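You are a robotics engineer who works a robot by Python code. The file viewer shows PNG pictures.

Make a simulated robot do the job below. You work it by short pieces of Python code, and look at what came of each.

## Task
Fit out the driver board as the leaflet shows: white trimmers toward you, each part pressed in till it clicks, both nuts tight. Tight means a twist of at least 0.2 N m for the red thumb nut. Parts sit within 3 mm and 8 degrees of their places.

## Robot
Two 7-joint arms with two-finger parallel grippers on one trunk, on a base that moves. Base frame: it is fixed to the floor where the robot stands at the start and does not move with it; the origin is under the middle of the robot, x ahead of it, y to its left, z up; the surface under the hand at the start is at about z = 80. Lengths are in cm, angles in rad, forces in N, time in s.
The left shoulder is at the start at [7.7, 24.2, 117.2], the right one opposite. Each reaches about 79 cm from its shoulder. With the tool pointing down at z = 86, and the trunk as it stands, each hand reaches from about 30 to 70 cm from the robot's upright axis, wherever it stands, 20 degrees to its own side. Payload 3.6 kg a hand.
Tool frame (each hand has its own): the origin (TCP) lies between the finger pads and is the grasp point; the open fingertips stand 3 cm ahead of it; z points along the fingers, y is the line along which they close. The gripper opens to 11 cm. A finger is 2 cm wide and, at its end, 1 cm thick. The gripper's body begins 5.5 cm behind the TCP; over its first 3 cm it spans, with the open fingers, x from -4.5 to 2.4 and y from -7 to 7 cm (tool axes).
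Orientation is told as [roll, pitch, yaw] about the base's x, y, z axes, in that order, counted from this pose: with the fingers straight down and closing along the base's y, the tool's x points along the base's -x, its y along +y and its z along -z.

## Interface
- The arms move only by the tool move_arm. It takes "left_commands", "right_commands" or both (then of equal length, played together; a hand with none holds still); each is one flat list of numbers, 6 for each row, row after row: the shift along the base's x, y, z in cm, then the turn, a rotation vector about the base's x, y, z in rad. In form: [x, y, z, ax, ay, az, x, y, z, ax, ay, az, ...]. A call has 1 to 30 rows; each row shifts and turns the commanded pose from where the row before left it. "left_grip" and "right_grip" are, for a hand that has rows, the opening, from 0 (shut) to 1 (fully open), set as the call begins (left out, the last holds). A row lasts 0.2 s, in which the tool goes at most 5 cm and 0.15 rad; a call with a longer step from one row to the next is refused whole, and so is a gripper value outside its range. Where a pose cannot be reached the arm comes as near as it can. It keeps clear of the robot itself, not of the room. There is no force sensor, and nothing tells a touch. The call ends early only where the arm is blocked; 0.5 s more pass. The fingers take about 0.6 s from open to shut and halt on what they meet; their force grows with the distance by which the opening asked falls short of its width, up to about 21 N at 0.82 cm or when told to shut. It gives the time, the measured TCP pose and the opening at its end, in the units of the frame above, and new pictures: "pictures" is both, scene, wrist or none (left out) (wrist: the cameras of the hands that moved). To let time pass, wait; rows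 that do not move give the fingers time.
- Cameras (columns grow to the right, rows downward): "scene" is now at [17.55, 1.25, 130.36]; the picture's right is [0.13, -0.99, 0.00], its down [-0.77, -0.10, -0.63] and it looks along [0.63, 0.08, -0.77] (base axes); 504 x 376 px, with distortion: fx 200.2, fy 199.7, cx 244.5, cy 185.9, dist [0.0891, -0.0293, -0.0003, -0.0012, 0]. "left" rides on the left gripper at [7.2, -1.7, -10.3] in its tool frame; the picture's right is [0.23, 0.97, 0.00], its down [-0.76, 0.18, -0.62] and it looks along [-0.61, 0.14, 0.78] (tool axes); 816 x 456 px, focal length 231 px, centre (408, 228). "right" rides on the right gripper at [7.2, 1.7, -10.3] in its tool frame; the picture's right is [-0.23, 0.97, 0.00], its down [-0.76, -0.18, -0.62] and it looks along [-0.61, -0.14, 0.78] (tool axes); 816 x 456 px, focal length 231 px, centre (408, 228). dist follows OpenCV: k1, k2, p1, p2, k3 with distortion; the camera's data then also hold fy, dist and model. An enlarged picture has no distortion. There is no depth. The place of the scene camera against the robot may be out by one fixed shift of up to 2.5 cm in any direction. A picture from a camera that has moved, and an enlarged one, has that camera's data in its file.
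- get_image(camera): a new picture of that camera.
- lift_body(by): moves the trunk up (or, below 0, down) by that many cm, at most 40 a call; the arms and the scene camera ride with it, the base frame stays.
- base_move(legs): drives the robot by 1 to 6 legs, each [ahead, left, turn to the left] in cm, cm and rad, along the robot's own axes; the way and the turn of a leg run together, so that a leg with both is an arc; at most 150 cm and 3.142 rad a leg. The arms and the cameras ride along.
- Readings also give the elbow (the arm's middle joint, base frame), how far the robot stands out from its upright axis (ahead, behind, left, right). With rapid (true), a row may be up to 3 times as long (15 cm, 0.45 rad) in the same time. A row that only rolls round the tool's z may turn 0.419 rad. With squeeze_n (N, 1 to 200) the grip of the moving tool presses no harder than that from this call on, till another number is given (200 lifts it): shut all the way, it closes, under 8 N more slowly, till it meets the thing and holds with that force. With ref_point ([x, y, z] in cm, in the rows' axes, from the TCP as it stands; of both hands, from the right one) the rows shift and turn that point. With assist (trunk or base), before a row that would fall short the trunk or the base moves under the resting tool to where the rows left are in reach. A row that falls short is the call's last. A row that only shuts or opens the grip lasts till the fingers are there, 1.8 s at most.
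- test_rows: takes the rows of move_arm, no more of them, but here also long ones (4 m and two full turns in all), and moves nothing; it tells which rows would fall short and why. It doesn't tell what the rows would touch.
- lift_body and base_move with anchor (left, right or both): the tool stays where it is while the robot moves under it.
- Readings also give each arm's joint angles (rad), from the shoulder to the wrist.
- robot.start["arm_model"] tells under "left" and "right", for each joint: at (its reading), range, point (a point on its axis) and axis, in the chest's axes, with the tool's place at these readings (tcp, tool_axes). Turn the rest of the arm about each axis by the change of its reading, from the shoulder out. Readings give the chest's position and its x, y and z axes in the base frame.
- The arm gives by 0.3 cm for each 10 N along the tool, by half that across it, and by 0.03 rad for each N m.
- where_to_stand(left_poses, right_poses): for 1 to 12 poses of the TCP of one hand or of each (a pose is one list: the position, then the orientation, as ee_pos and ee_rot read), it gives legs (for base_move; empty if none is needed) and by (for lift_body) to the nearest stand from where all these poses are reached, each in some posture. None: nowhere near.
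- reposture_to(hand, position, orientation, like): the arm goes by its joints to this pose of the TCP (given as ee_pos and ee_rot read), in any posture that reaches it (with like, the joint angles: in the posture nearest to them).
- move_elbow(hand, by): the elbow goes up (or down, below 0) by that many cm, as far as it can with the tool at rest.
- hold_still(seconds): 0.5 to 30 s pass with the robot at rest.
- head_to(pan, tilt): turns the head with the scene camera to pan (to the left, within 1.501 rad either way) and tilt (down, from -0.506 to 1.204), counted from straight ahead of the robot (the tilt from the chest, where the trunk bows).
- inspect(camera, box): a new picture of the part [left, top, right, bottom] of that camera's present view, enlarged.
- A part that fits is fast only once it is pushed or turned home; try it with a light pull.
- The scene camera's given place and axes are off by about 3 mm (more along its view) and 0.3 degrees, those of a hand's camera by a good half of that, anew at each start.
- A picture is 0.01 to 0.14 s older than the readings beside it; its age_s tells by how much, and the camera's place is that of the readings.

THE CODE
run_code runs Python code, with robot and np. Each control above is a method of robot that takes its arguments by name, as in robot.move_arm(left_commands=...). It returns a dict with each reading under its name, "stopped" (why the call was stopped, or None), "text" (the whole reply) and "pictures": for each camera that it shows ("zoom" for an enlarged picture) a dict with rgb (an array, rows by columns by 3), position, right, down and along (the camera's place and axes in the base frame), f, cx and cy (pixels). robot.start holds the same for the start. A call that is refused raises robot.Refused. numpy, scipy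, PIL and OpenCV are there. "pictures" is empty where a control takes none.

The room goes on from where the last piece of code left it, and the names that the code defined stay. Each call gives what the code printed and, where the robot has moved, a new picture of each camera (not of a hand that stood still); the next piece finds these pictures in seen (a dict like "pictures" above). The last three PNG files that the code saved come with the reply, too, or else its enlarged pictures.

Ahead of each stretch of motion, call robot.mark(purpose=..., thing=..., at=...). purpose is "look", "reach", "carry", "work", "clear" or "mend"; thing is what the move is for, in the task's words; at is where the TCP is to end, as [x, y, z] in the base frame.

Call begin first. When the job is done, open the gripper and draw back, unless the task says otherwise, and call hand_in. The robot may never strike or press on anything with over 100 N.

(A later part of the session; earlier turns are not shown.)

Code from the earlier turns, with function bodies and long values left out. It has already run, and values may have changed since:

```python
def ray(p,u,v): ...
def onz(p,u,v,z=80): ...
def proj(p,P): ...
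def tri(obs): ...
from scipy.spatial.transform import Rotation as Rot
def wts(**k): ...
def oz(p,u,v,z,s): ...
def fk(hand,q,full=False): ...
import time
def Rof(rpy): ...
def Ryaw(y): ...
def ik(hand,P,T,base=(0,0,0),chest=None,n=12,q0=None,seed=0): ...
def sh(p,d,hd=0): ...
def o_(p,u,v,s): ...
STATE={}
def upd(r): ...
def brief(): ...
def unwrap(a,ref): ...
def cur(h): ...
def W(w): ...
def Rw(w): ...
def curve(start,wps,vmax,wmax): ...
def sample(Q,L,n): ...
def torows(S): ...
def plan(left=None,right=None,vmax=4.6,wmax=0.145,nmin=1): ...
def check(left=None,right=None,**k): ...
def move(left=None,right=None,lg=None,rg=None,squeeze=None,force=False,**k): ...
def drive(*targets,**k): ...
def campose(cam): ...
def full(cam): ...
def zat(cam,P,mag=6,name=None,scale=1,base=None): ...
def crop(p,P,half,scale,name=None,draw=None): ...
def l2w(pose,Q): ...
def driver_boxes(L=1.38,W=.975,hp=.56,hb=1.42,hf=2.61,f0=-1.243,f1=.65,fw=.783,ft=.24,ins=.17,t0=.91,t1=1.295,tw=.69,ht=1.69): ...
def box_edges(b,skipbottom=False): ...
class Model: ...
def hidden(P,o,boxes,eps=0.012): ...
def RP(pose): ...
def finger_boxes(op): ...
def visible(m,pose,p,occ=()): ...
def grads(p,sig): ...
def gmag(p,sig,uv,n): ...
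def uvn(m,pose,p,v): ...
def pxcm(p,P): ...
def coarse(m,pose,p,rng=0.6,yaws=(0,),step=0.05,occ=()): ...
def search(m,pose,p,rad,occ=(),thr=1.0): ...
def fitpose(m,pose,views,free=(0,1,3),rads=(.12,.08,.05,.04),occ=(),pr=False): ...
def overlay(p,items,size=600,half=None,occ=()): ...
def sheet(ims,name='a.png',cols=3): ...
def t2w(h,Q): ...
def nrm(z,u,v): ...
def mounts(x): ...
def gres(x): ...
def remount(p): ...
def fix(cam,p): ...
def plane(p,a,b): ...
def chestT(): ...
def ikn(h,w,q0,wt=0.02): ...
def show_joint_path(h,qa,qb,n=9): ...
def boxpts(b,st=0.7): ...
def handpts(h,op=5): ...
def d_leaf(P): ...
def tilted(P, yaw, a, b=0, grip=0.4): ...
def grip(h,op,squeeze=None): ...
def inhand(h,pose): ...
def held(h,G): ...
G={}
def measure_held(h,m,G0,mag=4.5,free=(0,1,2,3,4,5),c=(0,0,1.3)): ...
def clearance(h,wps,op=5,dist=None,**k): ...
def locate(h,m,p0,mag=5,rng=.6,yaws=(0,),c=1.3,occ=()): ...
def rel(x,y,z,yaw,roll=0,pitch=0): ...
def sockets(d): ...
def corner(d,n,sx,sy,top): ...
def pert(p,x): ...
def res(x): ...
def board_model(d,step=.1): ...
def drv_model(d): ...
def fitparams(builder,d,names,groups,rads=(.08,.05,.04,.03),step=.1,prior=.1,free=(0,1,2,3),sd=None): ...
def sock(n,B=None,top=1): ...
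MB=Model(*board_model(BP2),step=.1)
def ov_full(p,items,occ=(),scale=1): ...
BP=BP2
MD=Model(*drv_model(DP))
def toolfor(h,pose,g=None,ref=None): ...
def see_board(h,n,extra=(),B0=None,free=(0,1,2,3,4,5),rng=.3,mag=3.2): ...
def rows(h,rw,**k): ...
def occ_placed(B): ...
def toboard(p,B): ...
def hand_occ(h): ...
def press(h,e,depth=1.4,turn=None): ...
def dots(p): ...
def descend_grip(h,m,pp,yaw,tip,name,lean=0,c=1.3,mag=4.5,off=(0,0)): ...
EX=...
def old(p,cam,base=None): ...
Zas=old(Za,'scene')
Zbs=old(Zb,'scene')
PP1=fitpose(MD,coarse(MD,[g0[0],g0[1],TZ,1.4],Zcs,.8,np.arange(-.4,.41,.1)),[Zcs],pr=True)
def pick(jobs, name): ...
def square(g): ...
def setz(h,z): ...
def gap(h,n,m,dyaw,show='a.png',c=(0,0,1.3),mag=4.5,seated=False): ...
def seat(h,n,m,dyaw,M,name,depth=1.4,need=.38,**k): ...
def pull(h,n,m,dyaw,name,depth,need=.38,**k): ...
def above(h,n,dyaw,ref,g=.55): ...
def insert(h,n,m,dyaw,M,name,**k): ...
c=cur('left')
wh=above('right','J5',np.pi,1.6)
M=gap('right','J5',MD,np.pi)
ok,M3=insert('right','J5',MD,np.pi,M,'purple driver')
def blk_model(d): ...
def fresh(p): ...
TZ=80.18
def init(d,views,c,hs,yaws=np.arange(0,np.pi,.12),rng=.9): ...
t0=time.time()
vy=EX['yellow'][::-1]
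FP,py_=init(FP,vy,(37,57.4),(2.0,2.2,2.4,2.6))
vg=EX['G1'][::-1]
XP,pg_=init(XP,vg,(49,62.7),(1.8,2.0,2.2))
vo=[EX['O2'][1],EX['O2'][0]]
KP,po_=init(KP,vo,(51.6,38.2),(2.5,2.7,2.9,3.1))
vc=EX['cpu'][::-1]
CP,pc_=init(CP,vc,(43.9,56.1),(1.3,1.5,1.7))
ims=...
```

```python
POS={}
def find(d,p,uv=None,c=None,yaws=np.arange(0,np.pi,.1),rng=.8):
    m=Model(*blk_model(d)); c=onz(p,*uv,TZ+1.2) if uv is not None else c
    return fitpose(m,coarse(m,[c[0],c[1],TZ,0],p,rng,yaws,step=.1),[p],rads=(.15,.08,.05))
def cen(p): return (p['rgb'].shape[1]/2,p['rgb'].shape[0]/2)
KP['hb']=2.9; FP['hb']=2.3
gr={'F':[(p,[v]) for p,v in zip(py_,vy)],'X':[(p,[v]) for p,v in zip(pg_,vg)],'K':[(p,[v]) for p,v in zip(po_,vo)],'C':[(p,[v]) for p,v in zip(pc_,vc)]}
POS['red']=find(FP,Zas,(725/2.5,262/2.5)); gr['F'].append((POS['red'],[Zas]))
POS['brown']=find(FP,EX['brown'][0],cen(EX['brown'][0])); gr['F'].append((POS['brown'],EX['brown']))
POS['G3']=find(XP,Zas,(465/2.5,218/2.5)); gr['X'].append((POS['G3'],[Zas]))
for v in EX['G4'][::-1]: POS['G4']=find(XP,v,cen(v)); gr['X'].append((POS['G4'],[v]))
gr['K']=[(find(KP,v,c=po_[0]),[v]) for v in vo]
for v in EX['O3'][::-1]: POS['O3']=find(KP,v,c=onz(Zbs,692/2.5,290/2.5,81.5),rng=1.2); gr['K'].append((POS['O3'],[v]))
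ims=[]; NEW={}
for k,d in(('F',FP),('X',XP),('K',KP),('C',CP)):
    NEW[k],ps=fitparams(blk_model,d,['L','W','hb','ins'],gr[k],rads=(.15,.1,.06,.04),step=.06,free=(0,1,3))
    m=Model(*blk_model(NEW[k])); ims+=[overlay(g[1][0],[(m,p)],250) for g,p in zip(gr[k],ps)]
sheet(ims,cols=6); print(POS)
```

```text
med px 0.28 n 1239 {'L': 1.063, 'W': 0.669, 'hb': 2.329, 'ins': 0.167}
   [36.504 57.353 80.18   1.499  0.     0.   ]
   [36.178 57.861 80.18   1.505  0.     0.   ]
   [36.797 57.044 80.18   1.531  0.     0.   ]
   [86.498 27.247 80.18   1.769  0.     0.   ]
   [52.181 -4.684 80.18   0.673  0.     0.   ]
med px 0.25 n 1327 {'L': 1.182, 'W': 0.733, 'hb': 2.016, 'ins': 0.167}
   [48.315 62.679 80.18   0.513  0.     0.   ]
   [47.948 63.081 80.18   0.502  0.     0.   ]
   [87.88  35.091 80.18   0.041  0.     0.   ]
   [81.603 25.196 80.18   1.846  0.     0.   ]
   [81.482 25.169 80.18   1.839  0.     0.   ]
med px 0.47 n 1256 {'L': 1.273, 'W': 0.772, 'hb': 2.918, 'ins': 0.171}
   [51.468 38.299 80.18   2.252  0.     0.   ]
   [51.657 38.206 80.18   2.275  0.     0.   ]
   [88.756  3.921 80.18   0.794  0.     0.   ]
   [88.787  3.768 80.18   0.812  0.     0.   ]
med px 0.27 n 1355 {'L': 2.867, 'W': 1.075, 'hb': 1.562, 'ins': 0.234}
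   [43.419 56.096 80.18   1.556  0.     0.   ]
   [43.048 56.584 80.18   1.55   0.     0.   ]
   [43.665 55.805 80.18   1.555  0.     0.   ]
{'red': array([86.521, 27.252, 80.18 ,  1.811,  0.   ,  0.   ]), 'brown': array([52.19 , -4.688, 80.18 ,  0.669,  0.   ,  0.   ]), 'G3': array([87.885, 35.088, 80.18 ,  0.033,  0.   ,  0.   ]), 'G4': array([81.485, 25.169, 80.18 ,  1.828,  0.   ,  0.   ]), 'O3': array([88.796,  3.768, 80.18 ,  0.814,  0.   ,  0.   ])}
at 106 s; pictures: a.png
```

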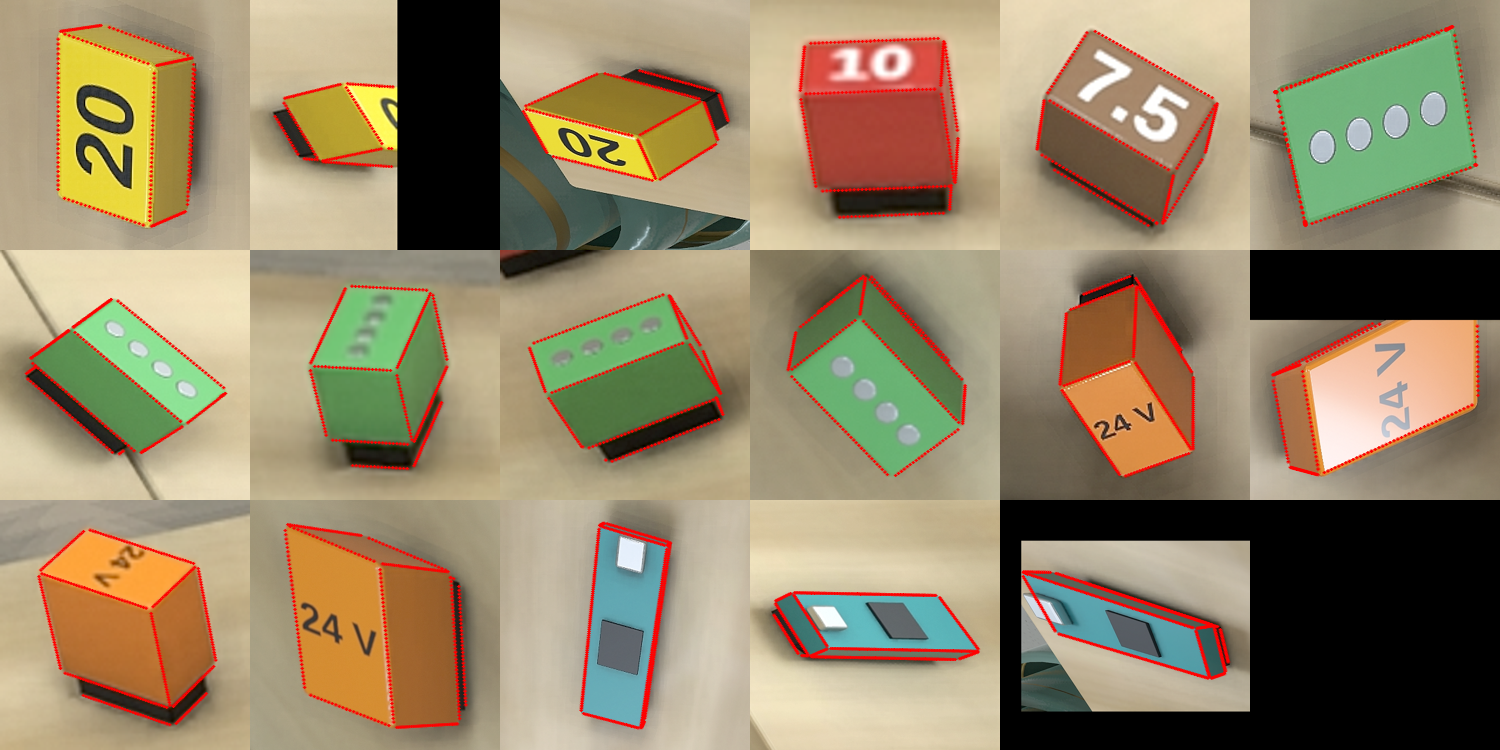

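```python
FP,XP,KP,CP=NEW['F'],NEW['X'],NEW['K'],NEW['C']
MF,MX,MK,MC=[Model(*blk_model(d)) for d in(FP,XP,KP,CP)]
robot.mark(purpose='clear',thing='purple driver in J5',at=(cur('right')[:3]+[0,0,5]).tolist())
grip('right',4.4); c=cur('right')
robot.mark(purpose='reach',thing='last purple driver',at=rel(40,-24,101,-.17)[:3].tolist())
r=move(right=[c+[0,0,6,0,0,0],rel(40,-24,101,-.17)])
robot.mark(purpose='reach',thing='last purple driver',at=[44,13,101])
r=drive((4,37,0)); brief()
V,PP1,_=locate('right',MD,PP1,6,.9)
w=[*PP1[:2],87.6,PP1[3]-np.pi/2]
sheet([overlay(V,[(MD,PP1)],300)]); check(right=[w])
```

```text
check 15 rows: every row is in reach
t 113.9 base [3.89, 37.26, -0.001] chest [13.4, 37.38, 107.82] pitch 0.265 out [62.2, 31.2, 50.6, 56.0]
  left [60.04, 62.78, 102.17] [-0.007, 0.002, -1.298] open 3.59 q [1.991, 0.75, -1.354, 1.553, 2.625, -2.436, 0.471] elb [39.75, 80.76, 111.78]
  right [44.06, 13.65, 100.9] [0.001, 0.004, -0.161] open 4.39 q [2.55, 1.016, -1.915, 2.243, 2.641, -1.906, 1.937] elb [30.03, -11.33, 118.78]
  fit [43.623, 12.407, 80.15, 1.396, 0.0, 0.0] n 632 med px 0.49
  fit [43.595, 12.422, 80.274, 1.397, 0.0, 0.0] n 636 med px 0.29
check 4 rows: every row is in reach
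at 114 s; pictures: scene, right, left, a.png
```

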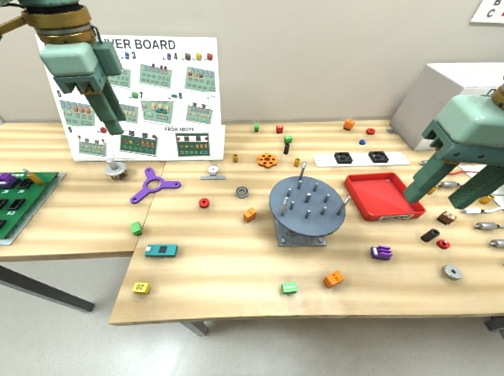

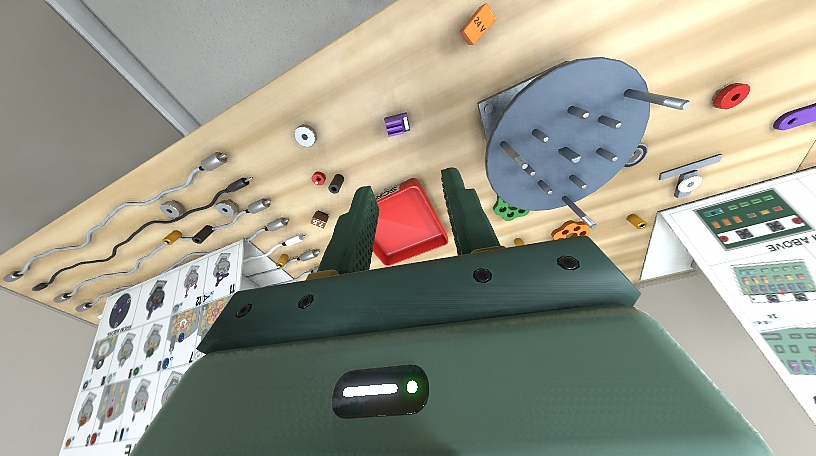

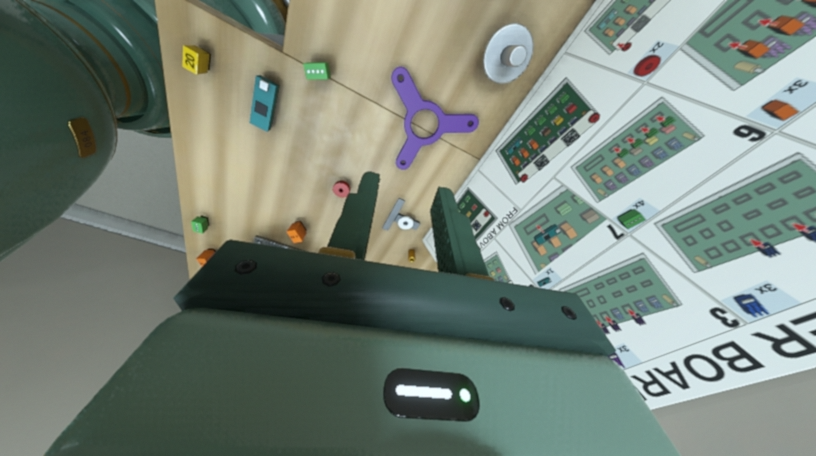

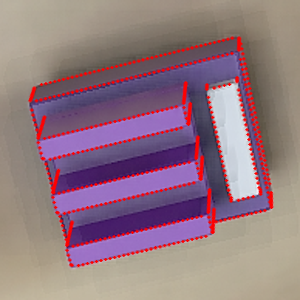

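```python
Fs=full('scene'); Fr=full('right')
v=zat('right',onz(Fr,479,24,81.5),6,base=Fr); POS['O1']=find(KP,v,c=onz(Fr,479,24,81.5)); EX['O1']=[v]
v=zat('scene',onz(Fs,289,288,81),6,base=Fs); POS['G2']=find(XP,v,cen(v)); EX['G2']=[v]; print(POS['O1'],POS['G2'])
EX['nut']=[zat('right',onz(Fr,731,96,81),6,base=Fr),zat('scene',onz(Fs,204,203,81),6,base=Fs),zat('left',onz(Fs,204,203,81),6)]
def relocate(h,m,p0,**k):
    p0=np.array(p0,float); p0[2]=TZ
    V,p1,p2=locate(h,m,p0,**k); pp=(p1+p2)/2
    if np.hypot(*(pp-p0)[:2])>.6 or abs(p2[2]-TZ)>.25: sheet([overlay(V,[(m,pp)],500)]); raise RuntimeError('moved or misfit')
    return pp
robot.mark(purpose='reach',thing='last purple driver',at=w[:3])
move(right=[w],vmax=3.5)
PP1=relocate('right',MD,PP1)
pick({'right':dict(m=MD,pp=PP1,yaw=PP1[3]-np.pi/2,tip=.84)},'last purple driver')
```

```text
[38.291 23.147 80.18   1.99   0.     0.   ] [36.441 31.552 80.18   1.67   0.     0.   ]
check 5 rows: every row is in reach
  fit [43.599, 12.369, 80.18, 1.4, 0.0, 0.0] n 666 med px 0.40
  fit [43.564, 12.382, 80.261, 1.4, 0.0, 0.0] n 666 med px 0.29
check 3 rows: every row is in reach
  fit [43.47, 12.328, 80.169, 1.398, 0.0, 0.0] n 655 med px 0.31
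 in tool [0.092 0.002 3.941] wanted [0.   0.   3.84]
 held right t [0.104 0.014 3.956] was [0.092 0.    3.941] drot [-0.002 -0.001 -0.008] axes u [ 0.008  1.    -0.002] z [ 0.003 -0.002 -1.   ] open 2.71
at 117 s; pictures: scene, right, a.png
```

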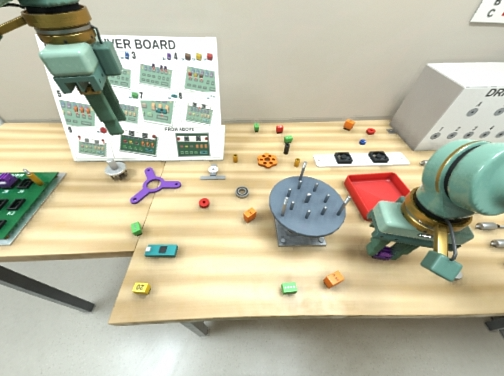

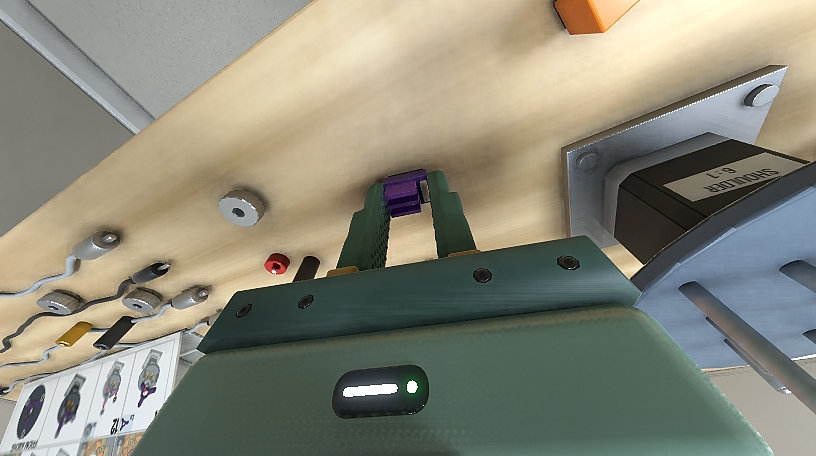

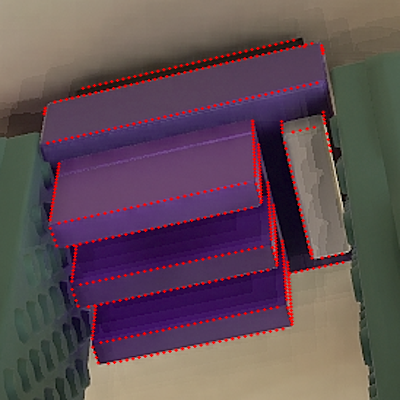

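```python
setz('right',3.94); c=cur('right')
robot.mark(purpose='carry',thing='purple driver',at=rel(47,-15,103,1.6)[:3].tolist())
move(right=[c+[0,0,6,0,0,0],(44.5,13,99,.5),rel(47,-15,103,1.6)])
robot.mark(purpose='reach',thing='red 10 A fuse',at=[75,28,102])
drive((14,20,-.3)); brief()
V=zat('left',POS['red'][:3]+[0,0,1.2],6); pp=fitpose(MF,coarse(MF,POS['red'],V,.9,(-.1,-.05,0,.05)),[V],pr=True)
w=[*pp[:2],87.4,pp[3]-np.pi]; check(left=[(83,27.4,95,w[3]),w]); sheet([overlay(V,[(MF,pp)],300)]); POS['red']=pp; EX['red']=[(pp,V)]
```

```text
[0.113 0.016 3.94 ]
check 15 rows: every row is in reach
t 123.2 base [13.95, 20.12, -0.294] chest [22.98, 17.46, 107.76] pitch 0.266 out [62.2, 30.2, 50.5, 47.8]
  left [74.98, 27.9, 102.12] [-0.007, 0.001, -1.597] open 3.59 q [1.991, 0.75, -1.354, 1.553, 2.625, -2.436, 0.471] elb [61.01, 51.27, 111.7]
  right [54.24, -8.23, 102.68] [0.005, -0.001, 1.298] open 2.7 q [2.187, 0.684, -1.525, 1.915, 2.669, -2.145, 0.412] elb [35.98, -29.86, 116.79]
  fit [86.823, 27.699, 80.18, 1.747, 0.0, 0.0] n 271 med px 0.53
check 6 rows: every row is in reach
at 123 s; pictures: scene, right, left, a.png
```

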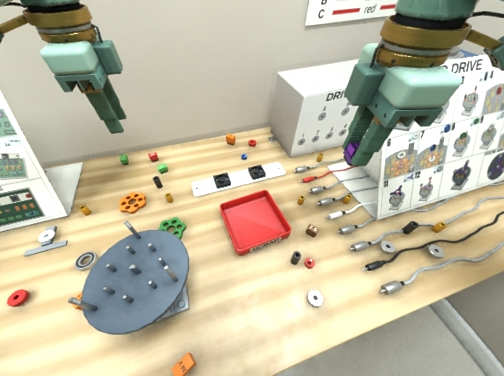

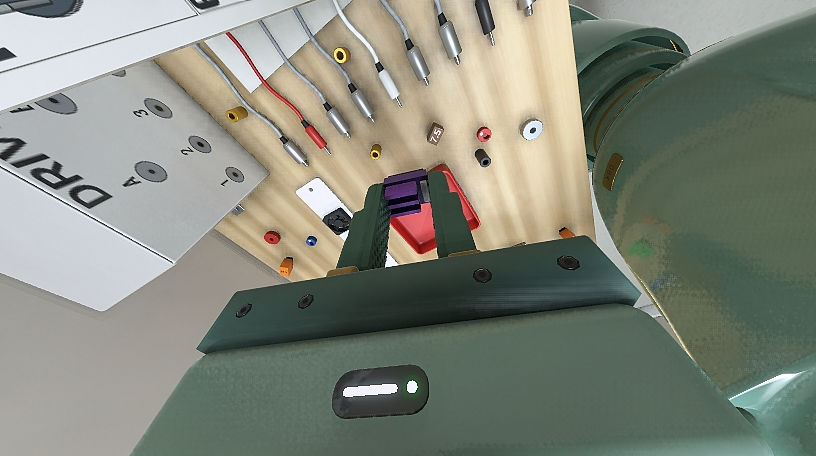

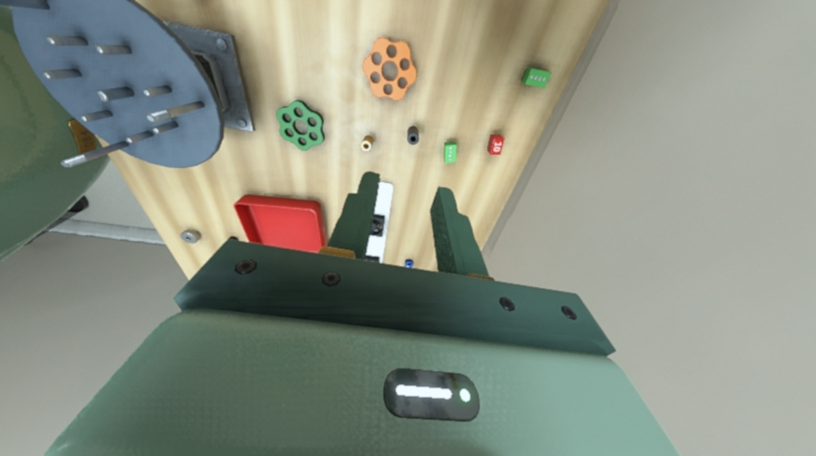

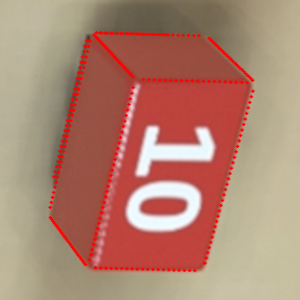

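```python
robot.mark(purpose='reach',thing='red 10 A fuse',at=w[:3])
move(left=[(83,27.6,95,w[3]),w],vmax=3.5); brief()
V,p1,p2=locate('left',MF,POS['red'],c=1.2)
FP,ps=fitparams(blk_model,FP,['L','W','hb','ins'],[(p1,[V]),(EX['red'][0][0],[EX['red'][0][1]]),(np.r_[36.8,57.04,TZ,1.53],[EX['yellow'][0]]),(np.r_[36.5,57.35,TZ,1.5],[EX['yellow'][2]])],rads=(.08,.05,.04),step=.06,free=(0,1,3))
MF=Model(*blk_model(FP)); pp=ps[0]; fitpose(MF,pp,[V],free=(0,1,2,3),pr=True)
sheet([overlay(V,[(MF,pp)],500)])
```

```text
check 7 rows: every row is in reach
t 125.0 base [13.94, 20.14, -0.294] chest [22.97, 17.51, 107.76] pitch 0.265 out [73.7, 30.2, 43.7, 47.8]
  left [87.0, 27.7, 87.32] [-0.005, 0.0, -1.392] open 3.59 q [1.66, 0.489, -1.185, 0.916, 1.993, -2.122, 0.009] elb [62.93, 43.61, 103.33]
  right [54.28, -8.27, 102.88] [0.005, -0.001, 1.298] open 2.7 q [2.187, 0.684, -1.524, 1.915, 2.669, -2.145, 0.412] elb [35.98, -29.86, 116.79]
  fit [86.979, 27.598, 80.18, 1.769, 0.0, 0.0] n 252 med px 0.50
  fit [86.982, 27.589, 80.159, 1.768, 0.0, 0.0] n 252 med px 0.49
med px 0.50 n 1070 {'L': 1.06, 'W': 0.668, 'hb': 2.332, 'ins': 0.168}
   [86.978 27.6   80.18   1.768  0.     0.   ]
   [86.822 27.7   80.18   1.746  0.     0.   ]
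   [36.8   57.04  80.18   1.529  0.     0.   ]
   [36.505 57.355 80.18   1.498  0.     0.   ]
  fit [86.979, 27.599, 80.177, 1.768, 0.0, 0.0] n 252 med px 0.48
at 125 s; pictures: scene, left, a.png
```

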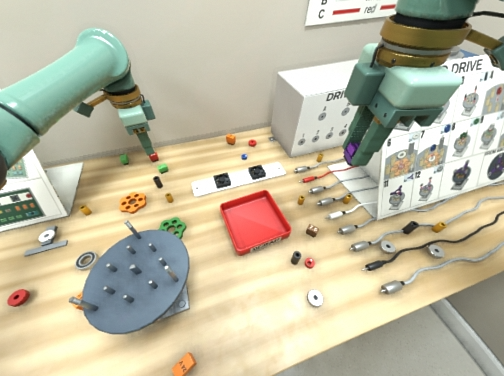

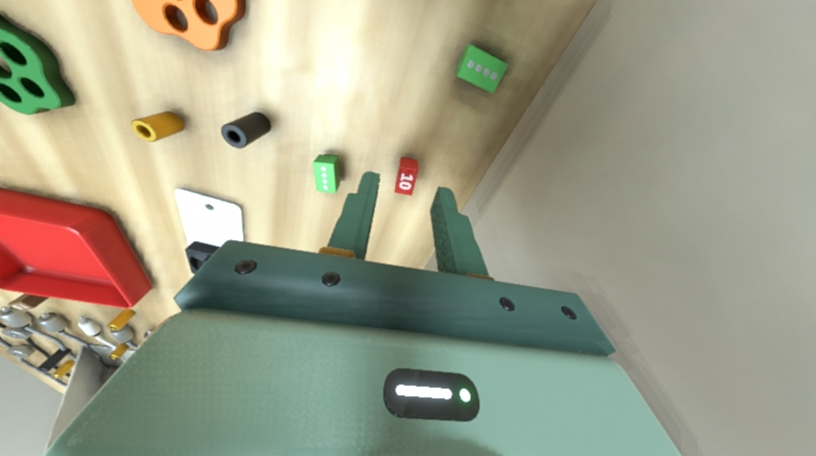

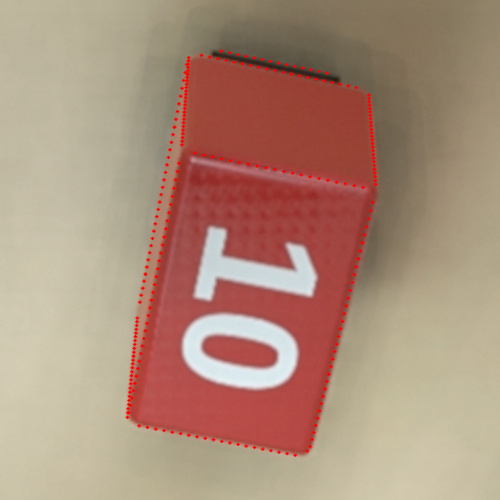

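```python
pick({'left':dict(m=MF,pp=pp,yaw=pp[3]-np.pi,tip=.95,c=1.2)},'red 10 A fuse')
c=cur('left'); wl=[c+[0,0,4.5,0,0,0],(80,25,96,-1.5),rel(49,17,103,-1.54)]
robot.mark(purpose='carry',thing='red 10 A fuse',at=wl[-1][:3].tolist())
move(left=wl)
robot.mark(purpose='carry',thing='purple driver and red fuse',at=[54,83,103])
drive((8,34,0),(7,98,0)); brief()
```

```text
check 2 rows: every row is in reach
  fit [87.073, 27.566, 80.158, 1.769, 0.0, 0.0] n 252 med px 0.50
 in tool [-0.026  0.058  4.022] wanted [0.   0.   3.95]
 held left t [-0.006  0.022  4.107] was [-0.026  0.     4.022] drot [-0.02   0.004  0.001] axes u [1.    0.001 0.003] z [ 0.003 -0.02  -1.   ] open 1.33
check 8 rows: every row is in reach
t 133.4 base [6.76, 97.6, 0.011] chest [16.25, 97.93, 107.92] pitch 0.264 out [54.8, 31.9, 48.6, 47.8]
  left [55.5, 115.27, 102.95] [-0.005, -0.002, -1.523] open 1.32 q [2.021, 0.684, -1.339, 1.847, 2.71, -2.37, 0.574] elb [43.45, 139.67, 112.74]
  right [53.87, 82.76, 102.85] [0.006, 0.0, 1.606] open 2.7 q [2.183, 0.684, -1.525, 1.915, 2.665, -2.143, 0.412] elb [42.98, 56.46, 116.66]
at 133 s; pictures: scene, right, left, a.png
```

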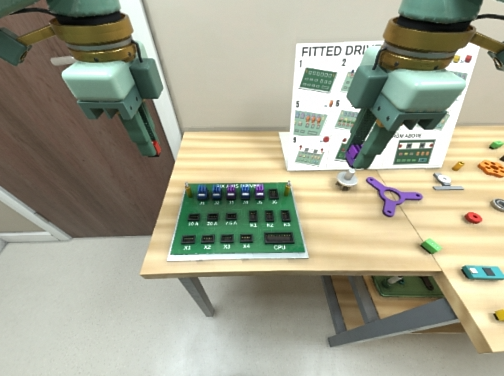

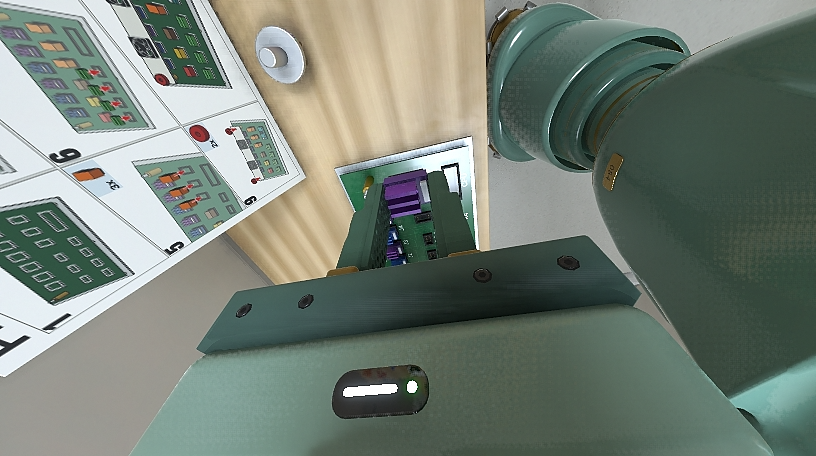

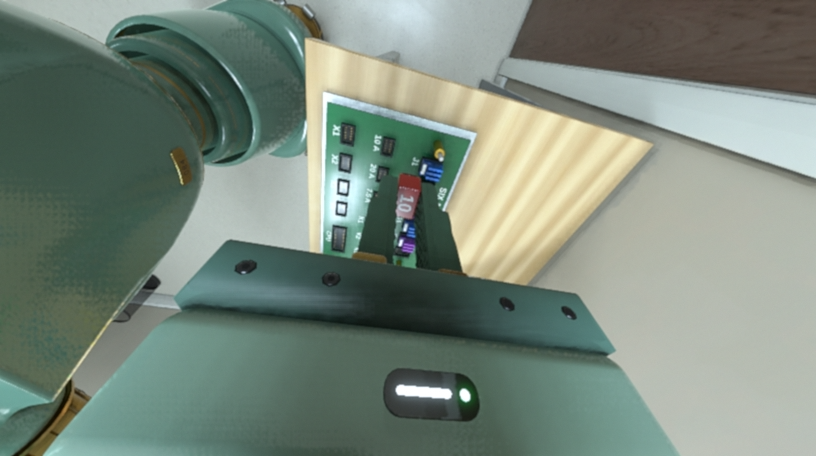

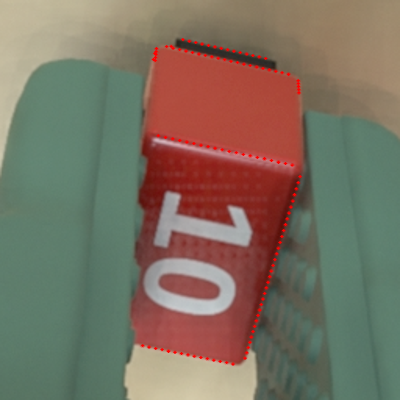

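```python
setz('left',4.0)
wh=above('right','J6',np.pi,1.6)
robot.mark(purpose='carry',thing='purple driver to J6',at=wh[:3].tolist())
r=move(right=[wh+[-.5,-.5,7,0,0,0],wh+[0,0,3,0,0,0],wh],vmax=3.5)
M=gap('right','J6',MD,np.pi)
```

```text
[0.055 0.008 4.   ]
check 8 rows: every row is in reach
  fit [60.511, 101.591, 81.755, 0.032, 0.002, -0.002] n 1751 med px 0.57
 J6 top - plug bottom [ 0.143  0.015 -0.443] free fit [ 0.143  0.014 -0.441] turn [ 0.004 -0.012 -0.006] in tool [0.119 0.032 3.94 ] open 2.7
at 135 s; pictures: scene, right, a.png
```

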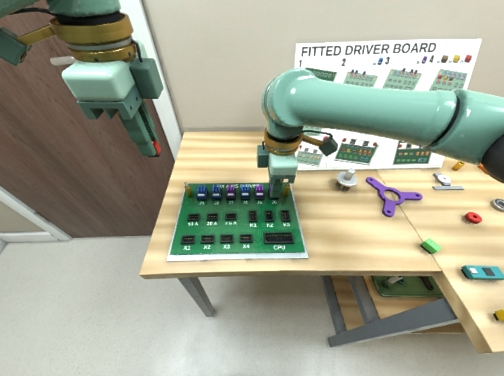

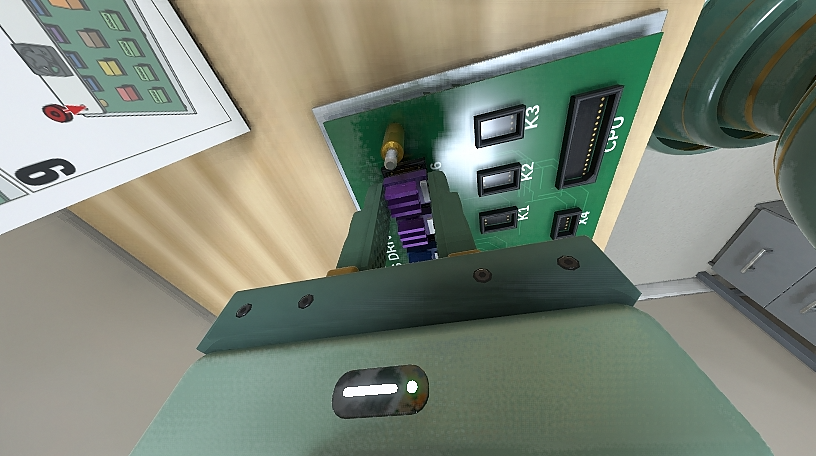

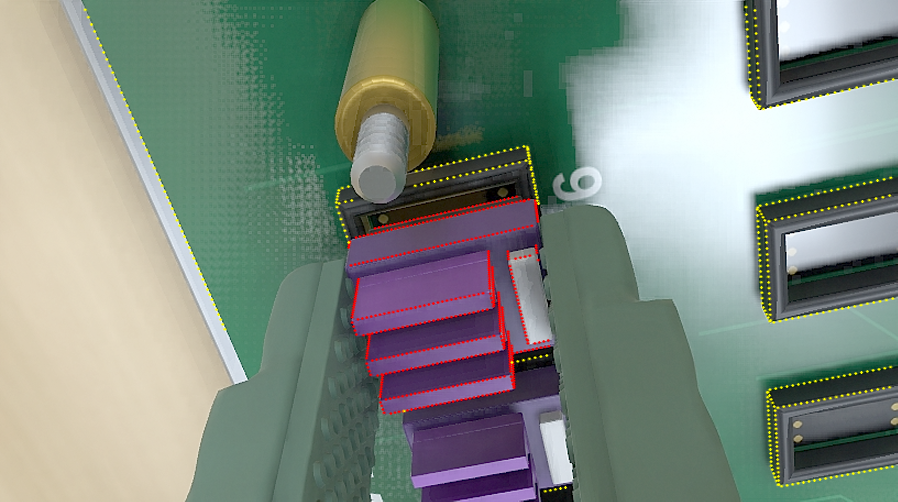

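```python
POSTV=[toboard(zat('right',l2w(M['B'][:4],[0,-BP['py'],3.5])[0],6),M['B'])]
ok,M3=insert('right','J6',MD,np.pi,M,'purple driver'); print(ok)
```

```text
fit [60.52, 101.599, 81.665, 0.032, 0.002, -0.001] n 1674 med px 0.51
 J6 top - plug bottom [-0.022  0.004  0.501] free fit [-0.016  0.008  0.496] turn [ 0.006 -0.006 -0.004] in tool [0.118 0.021 3.928] open 2.7
 pressed: depth 0.50 hand depth 0.51
  fit [60.524, 101.597, 81.67, 0.033, 0.003, -0.002] n 1708 med px 0.52
 J6 top - plug bottom [-0.02   0.004  0.496] free fit [-0.017  0.007  0.485] turn [ 0.006 -0.008 -0.004] in tool [0.114 0.02  3.934] open 2.7
 pulled: depth 0.50 hand depth 0.50
True
at 138 s; pictures: scene, right, a.png
```

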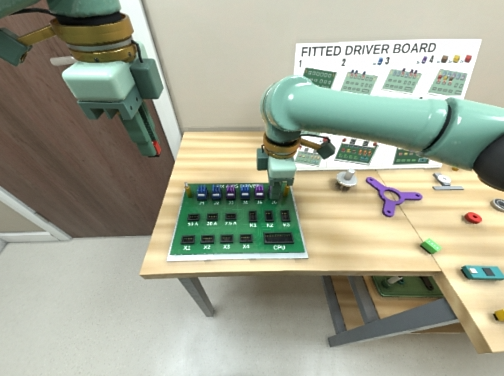

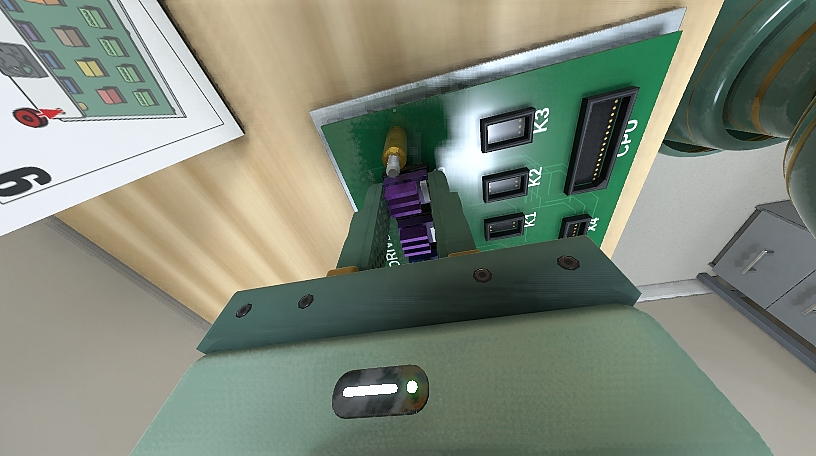

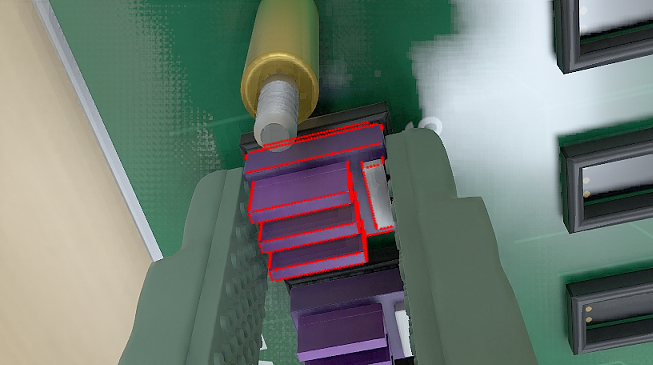

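```python
POS['yellow']=np.array([36.6,57.25,TZ,1.51]); POS['G1']=np.array([48.35,62.65,TZ,.513]); POS['cpu']=np.array([43.5,56.0,TZ,1.556]); POS['O2']=np.array([51.6,38.2,TZ,2.27])
c=cur('right'); wy=[*POS['yellow'][:2],87.4,POS['yellow'][3]-np.pi]
wr=[c+[0,0,7,0,0,0],(52,76,97,.3),(39,59,94,-1.4),wy]
wh=above('left','F1',np.pi/2,-1.54); print(wh)
wl=[wh+[0,0,6,0,0,0],wh]
if check(left=wl,right=wr):
    robot.mark(purpose='clear',thing='purple driver in J6',at=(c[:3]+[0,0,7]).tolist())
    grip('right',3.6)
    robot.mark(purpose='carry',thing='red 10 A fuse to its socket',at=wh[:3].tolist())
    move(left=wl,right=wr); brief()
    M=gap('left','F1',MF,np.pi/2,c=(0,0,1.2))
```

```text
[ 53.833 111.375  86.819  -1.539   0.      0.   ]
check 25 rows: every row is in reach
check 25 rows: every row is in reach
t 145.0 base [6.76, 97.56, 0.011] chest [16.39, 97.79, 107.79] pitch 0.265 out [52.9, 31.9, 46.9, 61.3]
  left [53.77, 111.4, 86.96] [0.001, -0.002, -1.54] open 1.32 q [1.573, 0.627, -1.302, 2.002, 2.192, -2.192, 0.555] elb [43.87, 138.11, 101.14]
  right [36.47, 57.46, 87.45] [-0.001, 0.008, -1.629] open 3.63 q [2.159, 1.923, -1.861, 2.505, 2.208, -2.044, 2.92] elb [11.26, 43.48, 103.98]
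  fit [60.41, 101.688, 81.702, 0.03, -0.001, 0.004] n 1184 med px 0.46
 F1 top - plug bottom [-0.015 -0.016 -0.672] free fit [-0.017 -0.01  -0.655] turn [-0.008  0.049 -0.003] in tool [0.054 0.011 4.   ] open 1.32
at 145 s; pictures: scene, right, left, a.png
```

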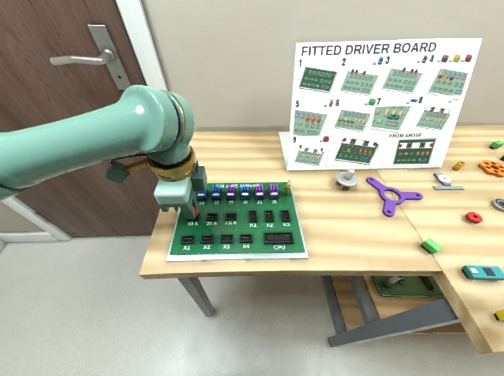

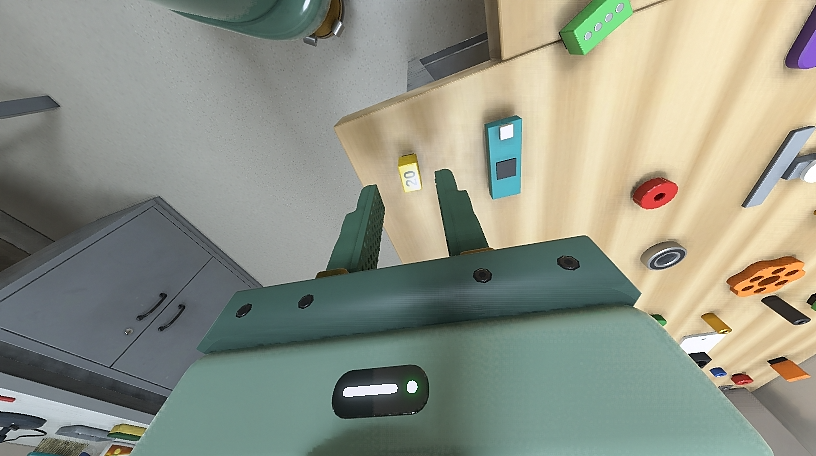

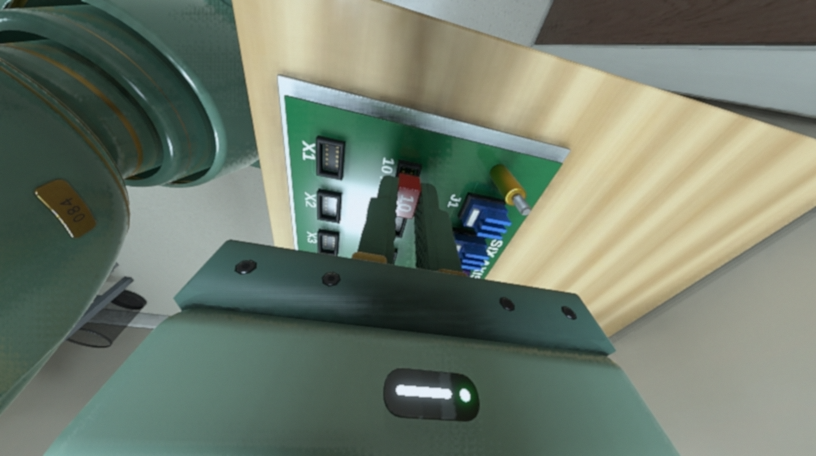

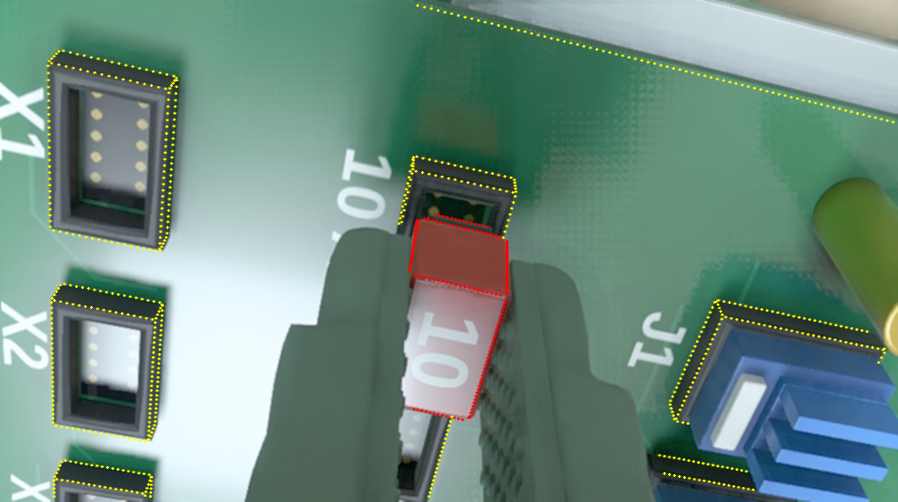

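```python
def gap(h,n,m,dyaw,show='a.png',c=(0,0,1.3),mag=4.5,seated=False):
    po=held(h,G[h]); V=zat(h,RP(po)[0]@np.array(c)+po[:3],mag)
    p1=fitpose(m,coarse(m,po,V,.3),[V],free=(0,1)); p2=fitpose(m,p1,[V],free=(0,1,2,3),rads=(.08,.05,.04,.03)); p3=fitpose(m,p2,[V],free=(0,1,2,3,4,5),rads=(.08,.05,.04))
    B,Vs,occ=see_board(h,n,[(m.boxes,p1)]); s=sock(n,B)
    po=p1
    if seated:
        o=V['position']; d=p1[:3]+c-o; k=np.linalg.norm(s[:2]-o[:2])/np.linalg.norm(d[:2]); po=p1.copy(); po[:3]=o+d*k-c
    e=s-po[:3]; tl=lambda p: Rot.from_matrix(RP(B)[0]@Rot.from_euler('z',dyaw).as_matrix()@RP(p)[0].T).as_rotvec(); tilt=tl(p1)
    print(' %s top - plug bottom'%n,e,'free z',s-p2[:3],'turn',tilt,'free',tl(p3),'in tool',inhand(h,po)[1],'open',STATE[h+'_opening'])
    if show: sheet([ov_full(Vs[0],[(m,p1),(MB,B)],occ_placed(B),1.0)],show)
    return dict(g=inhand(h,po),po=po,B=B,e=e,ef=s-p2[:3],tilt=tilt,V=Vs,e1=s-p1[:3],Vp=V,p2=p2)
EX['nut'].append(zat('right',[55.7,49.2,81],6)); EX['cpu'].append(zat('right',[43.5,56,81],4.5))
M=gap('left','F1',MF,np.pi/2,c=(0,0,1.2),show=None)
ok,M3=insert('left','F1',MF,np.pi/2,M,'red 10 A fuse',c=(0,0,1.2)); print(ok)
```

```text
fit [60.41, 101.687, 81.702, 0.03, -0.001, 0.004] n 1191 med px 0.45
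 F1 top - plug bottom [ 0.075 -0.003 -0.673] free z [ 0.09  -0.029 -0.728] turn [ 0.001  0.005 -0.001] free [-0.003  0.051 -0.005] in tool [ 0.044 -0.08   4.   ] open 1.32
  fit [60.474, 101.744, 81.656, 0.03, 0.002, 0.007] n 1062 med px 0.43
 F1 top - plug bottom [0.069 0.018 0.532] free z [ 0.089 -0.116  0.293] turn [-0.001  0.011 -0.002] free [-0.004  0.019  0.025] in tool [-0.014 -0.068  4.085] open 1.3
 pressed: depth 0.53 hand depth 0.45
  fit [60.459, 101.733, 81.682, 0.028, 0.001, 0.005] n 1058 med px 0.43
 F1 top - plug bottom [0.072 0.018 0.508] free z [ 0.1   -0.133  0.246] turn [-0.003  0.007 -0.003] free [-0.012  0.016  0.026] in tool [-0.009 -0.067  4.075] open 1.3
 pulled: depth 0.51 hand depth 0.43
True
at 148 s; pictures: scene, left, a.png
```

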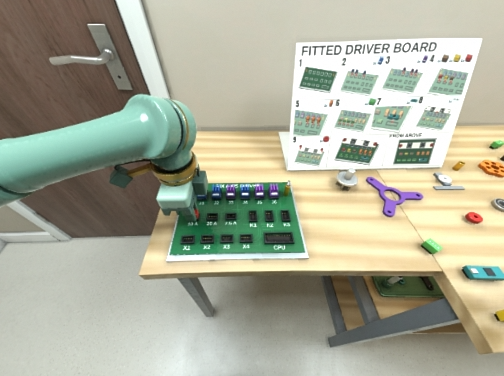

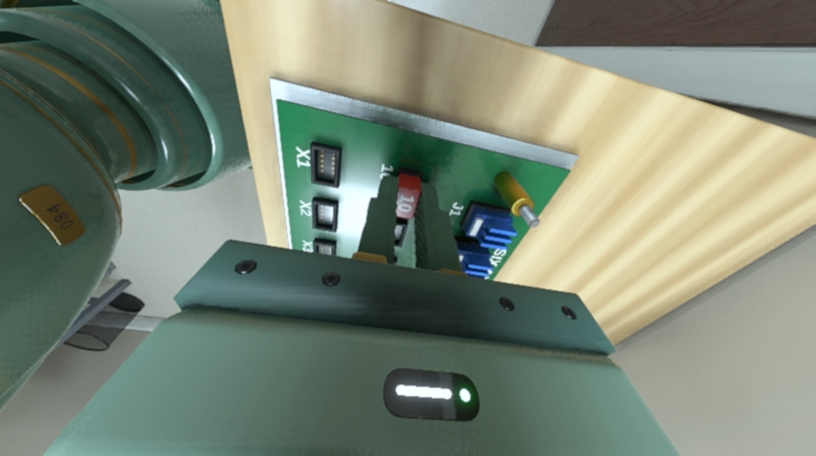

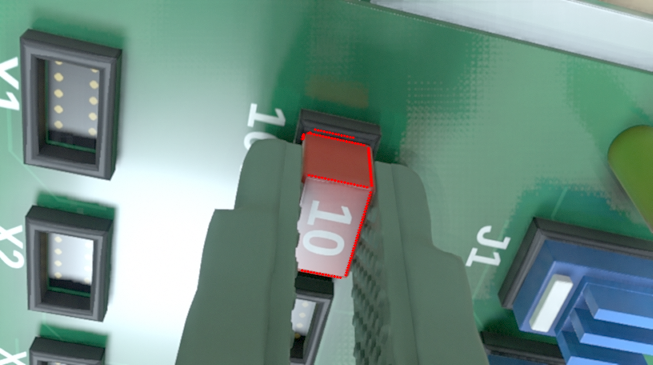

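```python
YB={'left':-.015,'right':.015}
def centre(h,po,c):
    R,t=inhand(h,po); t=t.copy(); t[1]=YB[h]; return held(h,(R,t))
def gap(h,n,m,dyaw,show='a.png',c=(0,0,1.3),mag=4.5,seated=False):
    po=held(h,G[h]); V=zat(h,RP(po)[0]@np.array(c)+po[:3],mag)
    p1=fitpose(m,po,[V],free=(0,1),rads=(.2,.12,.08,.05,.04)); yraw=inhand(h,p1)[1][1]; p1=centre(h,p1,c)
    p2=fitpose(m,p1,[V],free=(0,1,2,3),rads=(.08,.05,.04,.03)); p3=fitpose(m,p2,[V],free=(0,1,2,3,4,5),rads=(.08,.05,.04))
    B,Vs,occ=see_board(h,n,[(m.boxes,p1)]); s=sock(n,B)
    po=p1
    if seated:
        o=V['position']; d=p1[:3]+c-o; k=np.linalg.norm(s[:2]-o[:2])/np.linalg.norm(d[:2]); po=p1.copy(); po[:3]=o+d*k-c
    e=s-po[:3]; tl=lambda p: Rot.from_matrix(RP(B)[0]@Rot.from_euler('z',dyaw).as_matrix()@RP(p)[0].T).as_rotvec(); tilt=tl(p1)
    print(' %s top - plug bottom'%n,e,'free z',s-p2[:3],'turn',tilt,'free',tl(p3),'in tool',inhand(h,po)[1],'yraw %.2f'%yraw,'open',STATE[h+'_opening'])
    if show: sheet([ov_full(Vs[0],[(m,p1),(MB,B)],occ_placed(B),1.0)],show)
    ef=s-centre(h,p2,c)[:3] if np.linalg.norm(p2[:3]-p1[:3])<.15 else e
    return dict(g=inhand(h,po),po=po,B=B,e=e,ef=ef,tilt=tilt,V=Vs,e1=s-p1[:3],Vp=V,p2=p2)
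def pick(jobs,name):
    wg={}
    for h,j in jobs.items():
        pp=j['pp']; off=j.get('off',(0,0)); wg[h]=tilted([pp[0]+off[0],pp[1]+off[1],pp[2]+j['tip']+0.4],unwrap(j['yaw'],cur(h)[3]),j.get('lean',0))
    robot.mark(purpose='reach',thing=name,at=next(iter(wg.values()))[:3].tolist())
    move(**{h:[w] for h,w in wg.items()},vmax=1.8); ims=[]
    for h,j in jobs.items():
        m,pp,c,mag=j['m'],j['pp'],j.get('c',1.3),j.get('mag',4.5)
        V=zat(h,np.array(pp[:3])+[0,0,c],mag); p0=np.array(pp); p0[2]=TZ; p1=fitpose(m,coarse(m,p0,V,.35),[V]); p2=fitpose(m,p1,[V],free=(0,1,2,3),pr=True)
        want=Rw(wg[h]).T@(np.array(pp[:3])-wg[h][:3]); z1,z2=inhand(h,p1)[1][2],inhand(h,p2)[1][2]; zb=(z1+z2+want[2])/3
        pb=p1+(p2-p1)*((zb-z1)/(z2-z1) if abs(z2-z1)>.02 else .5); g=inhand(h,pb); print(' in tool',g[1],'wanted',want,'z by table %.2f by size %.2f'%(z1,z2))
        if np.abs(g[1]-want).max()>.3: sheet([overlay(V,[(m,p2)],500)]); raise RuntimeError('part not where wanted')
        Rg=g[0]; ax=[k for k in range(2) if abs(Rg[1,k])>.7][0]; a=Rg[:,ax]*np.sign(Rg[1,ax]); rv=np.cross(a,[0,1,0])
        G[h]=(Rot.from_rotvec(rv).as_matrix()@Rg,np.array([g[1][0],YB[h],g[1][2]])); j['pre']=(pb,V)
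    a={}
    for h in jobs: a[h+'_commands']=[0]*6; a[h+'_grip']=0
    upd(robot.move_arm(**a))
    for h,j in jobs.items():
        po=held(h,G[h]); V=zat(h,po[:3]+[0,0,j.get('c',1.3)],j.get('mag',4.5)); p1=fitpose(j['m'],po,[V],free=(0,1)); print(' held',inhand(h,p1)[1],'open',STATE[h+'_opening'])
        ims.append(overlay(V,[(j['m'],po)],400))
    sheet(ims)
robot.mark(purpose='clear',thing='red 10 A fuse',at=rel(50,28,102,-2.1)[:3].tolist())
grip('left',3.2); c=cur('left')
move(left=[c+[0,0,5,0,0,0],rel(50,28,102,-2.1)])
pp=relocate('right',MF,POS['yellow'],c=1.2)
pick({'right':dict(m=MF,pp=pp,yaw=pp[3]-np.pi,tip=.95,c=1.2)},'yellow 20 A fuse')
c=cur('right'); wh=above('right','F2',-np.pi/2,1.6); print(wh)
wr=[c+[0,0,4.5,0,0,0],(44,66,95,-.9),(52,92,97,1.0),wh+[0,-1,6,0,0,0],wh+[0,0,2.5,0,0,0],wh]; check(right=wr)
```

```text
check 7 rows: every row is in reach
  fit [36.721, 57.363, 80.18, 1.498, 0.0, 0.0] n 251 med px 0.47
  fit [36.738, 57.427, 80.34, 1.492, 0.0, 0.0] n 252 med px 0.52
Traceback (most recent call last):
  File "code88", line 42, in <module>
    pp=relocate('right',MF,POS['yellow'],c=1.2)
  File "code80", line 9, in relocate
    if np.hypot(*(pp-p0)[:2])>.6 or abs(p2[2]-TZ)>.25: sheet([overlay(V,[(m,pp)],500)]); raise RuntimeError('moved or misfit')
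                  ~~^~~
ValueError: operands could not be broadcast together with shapes (6,) (4,)
at 150 s; pictures: scene, left, 603_zoom.png
```

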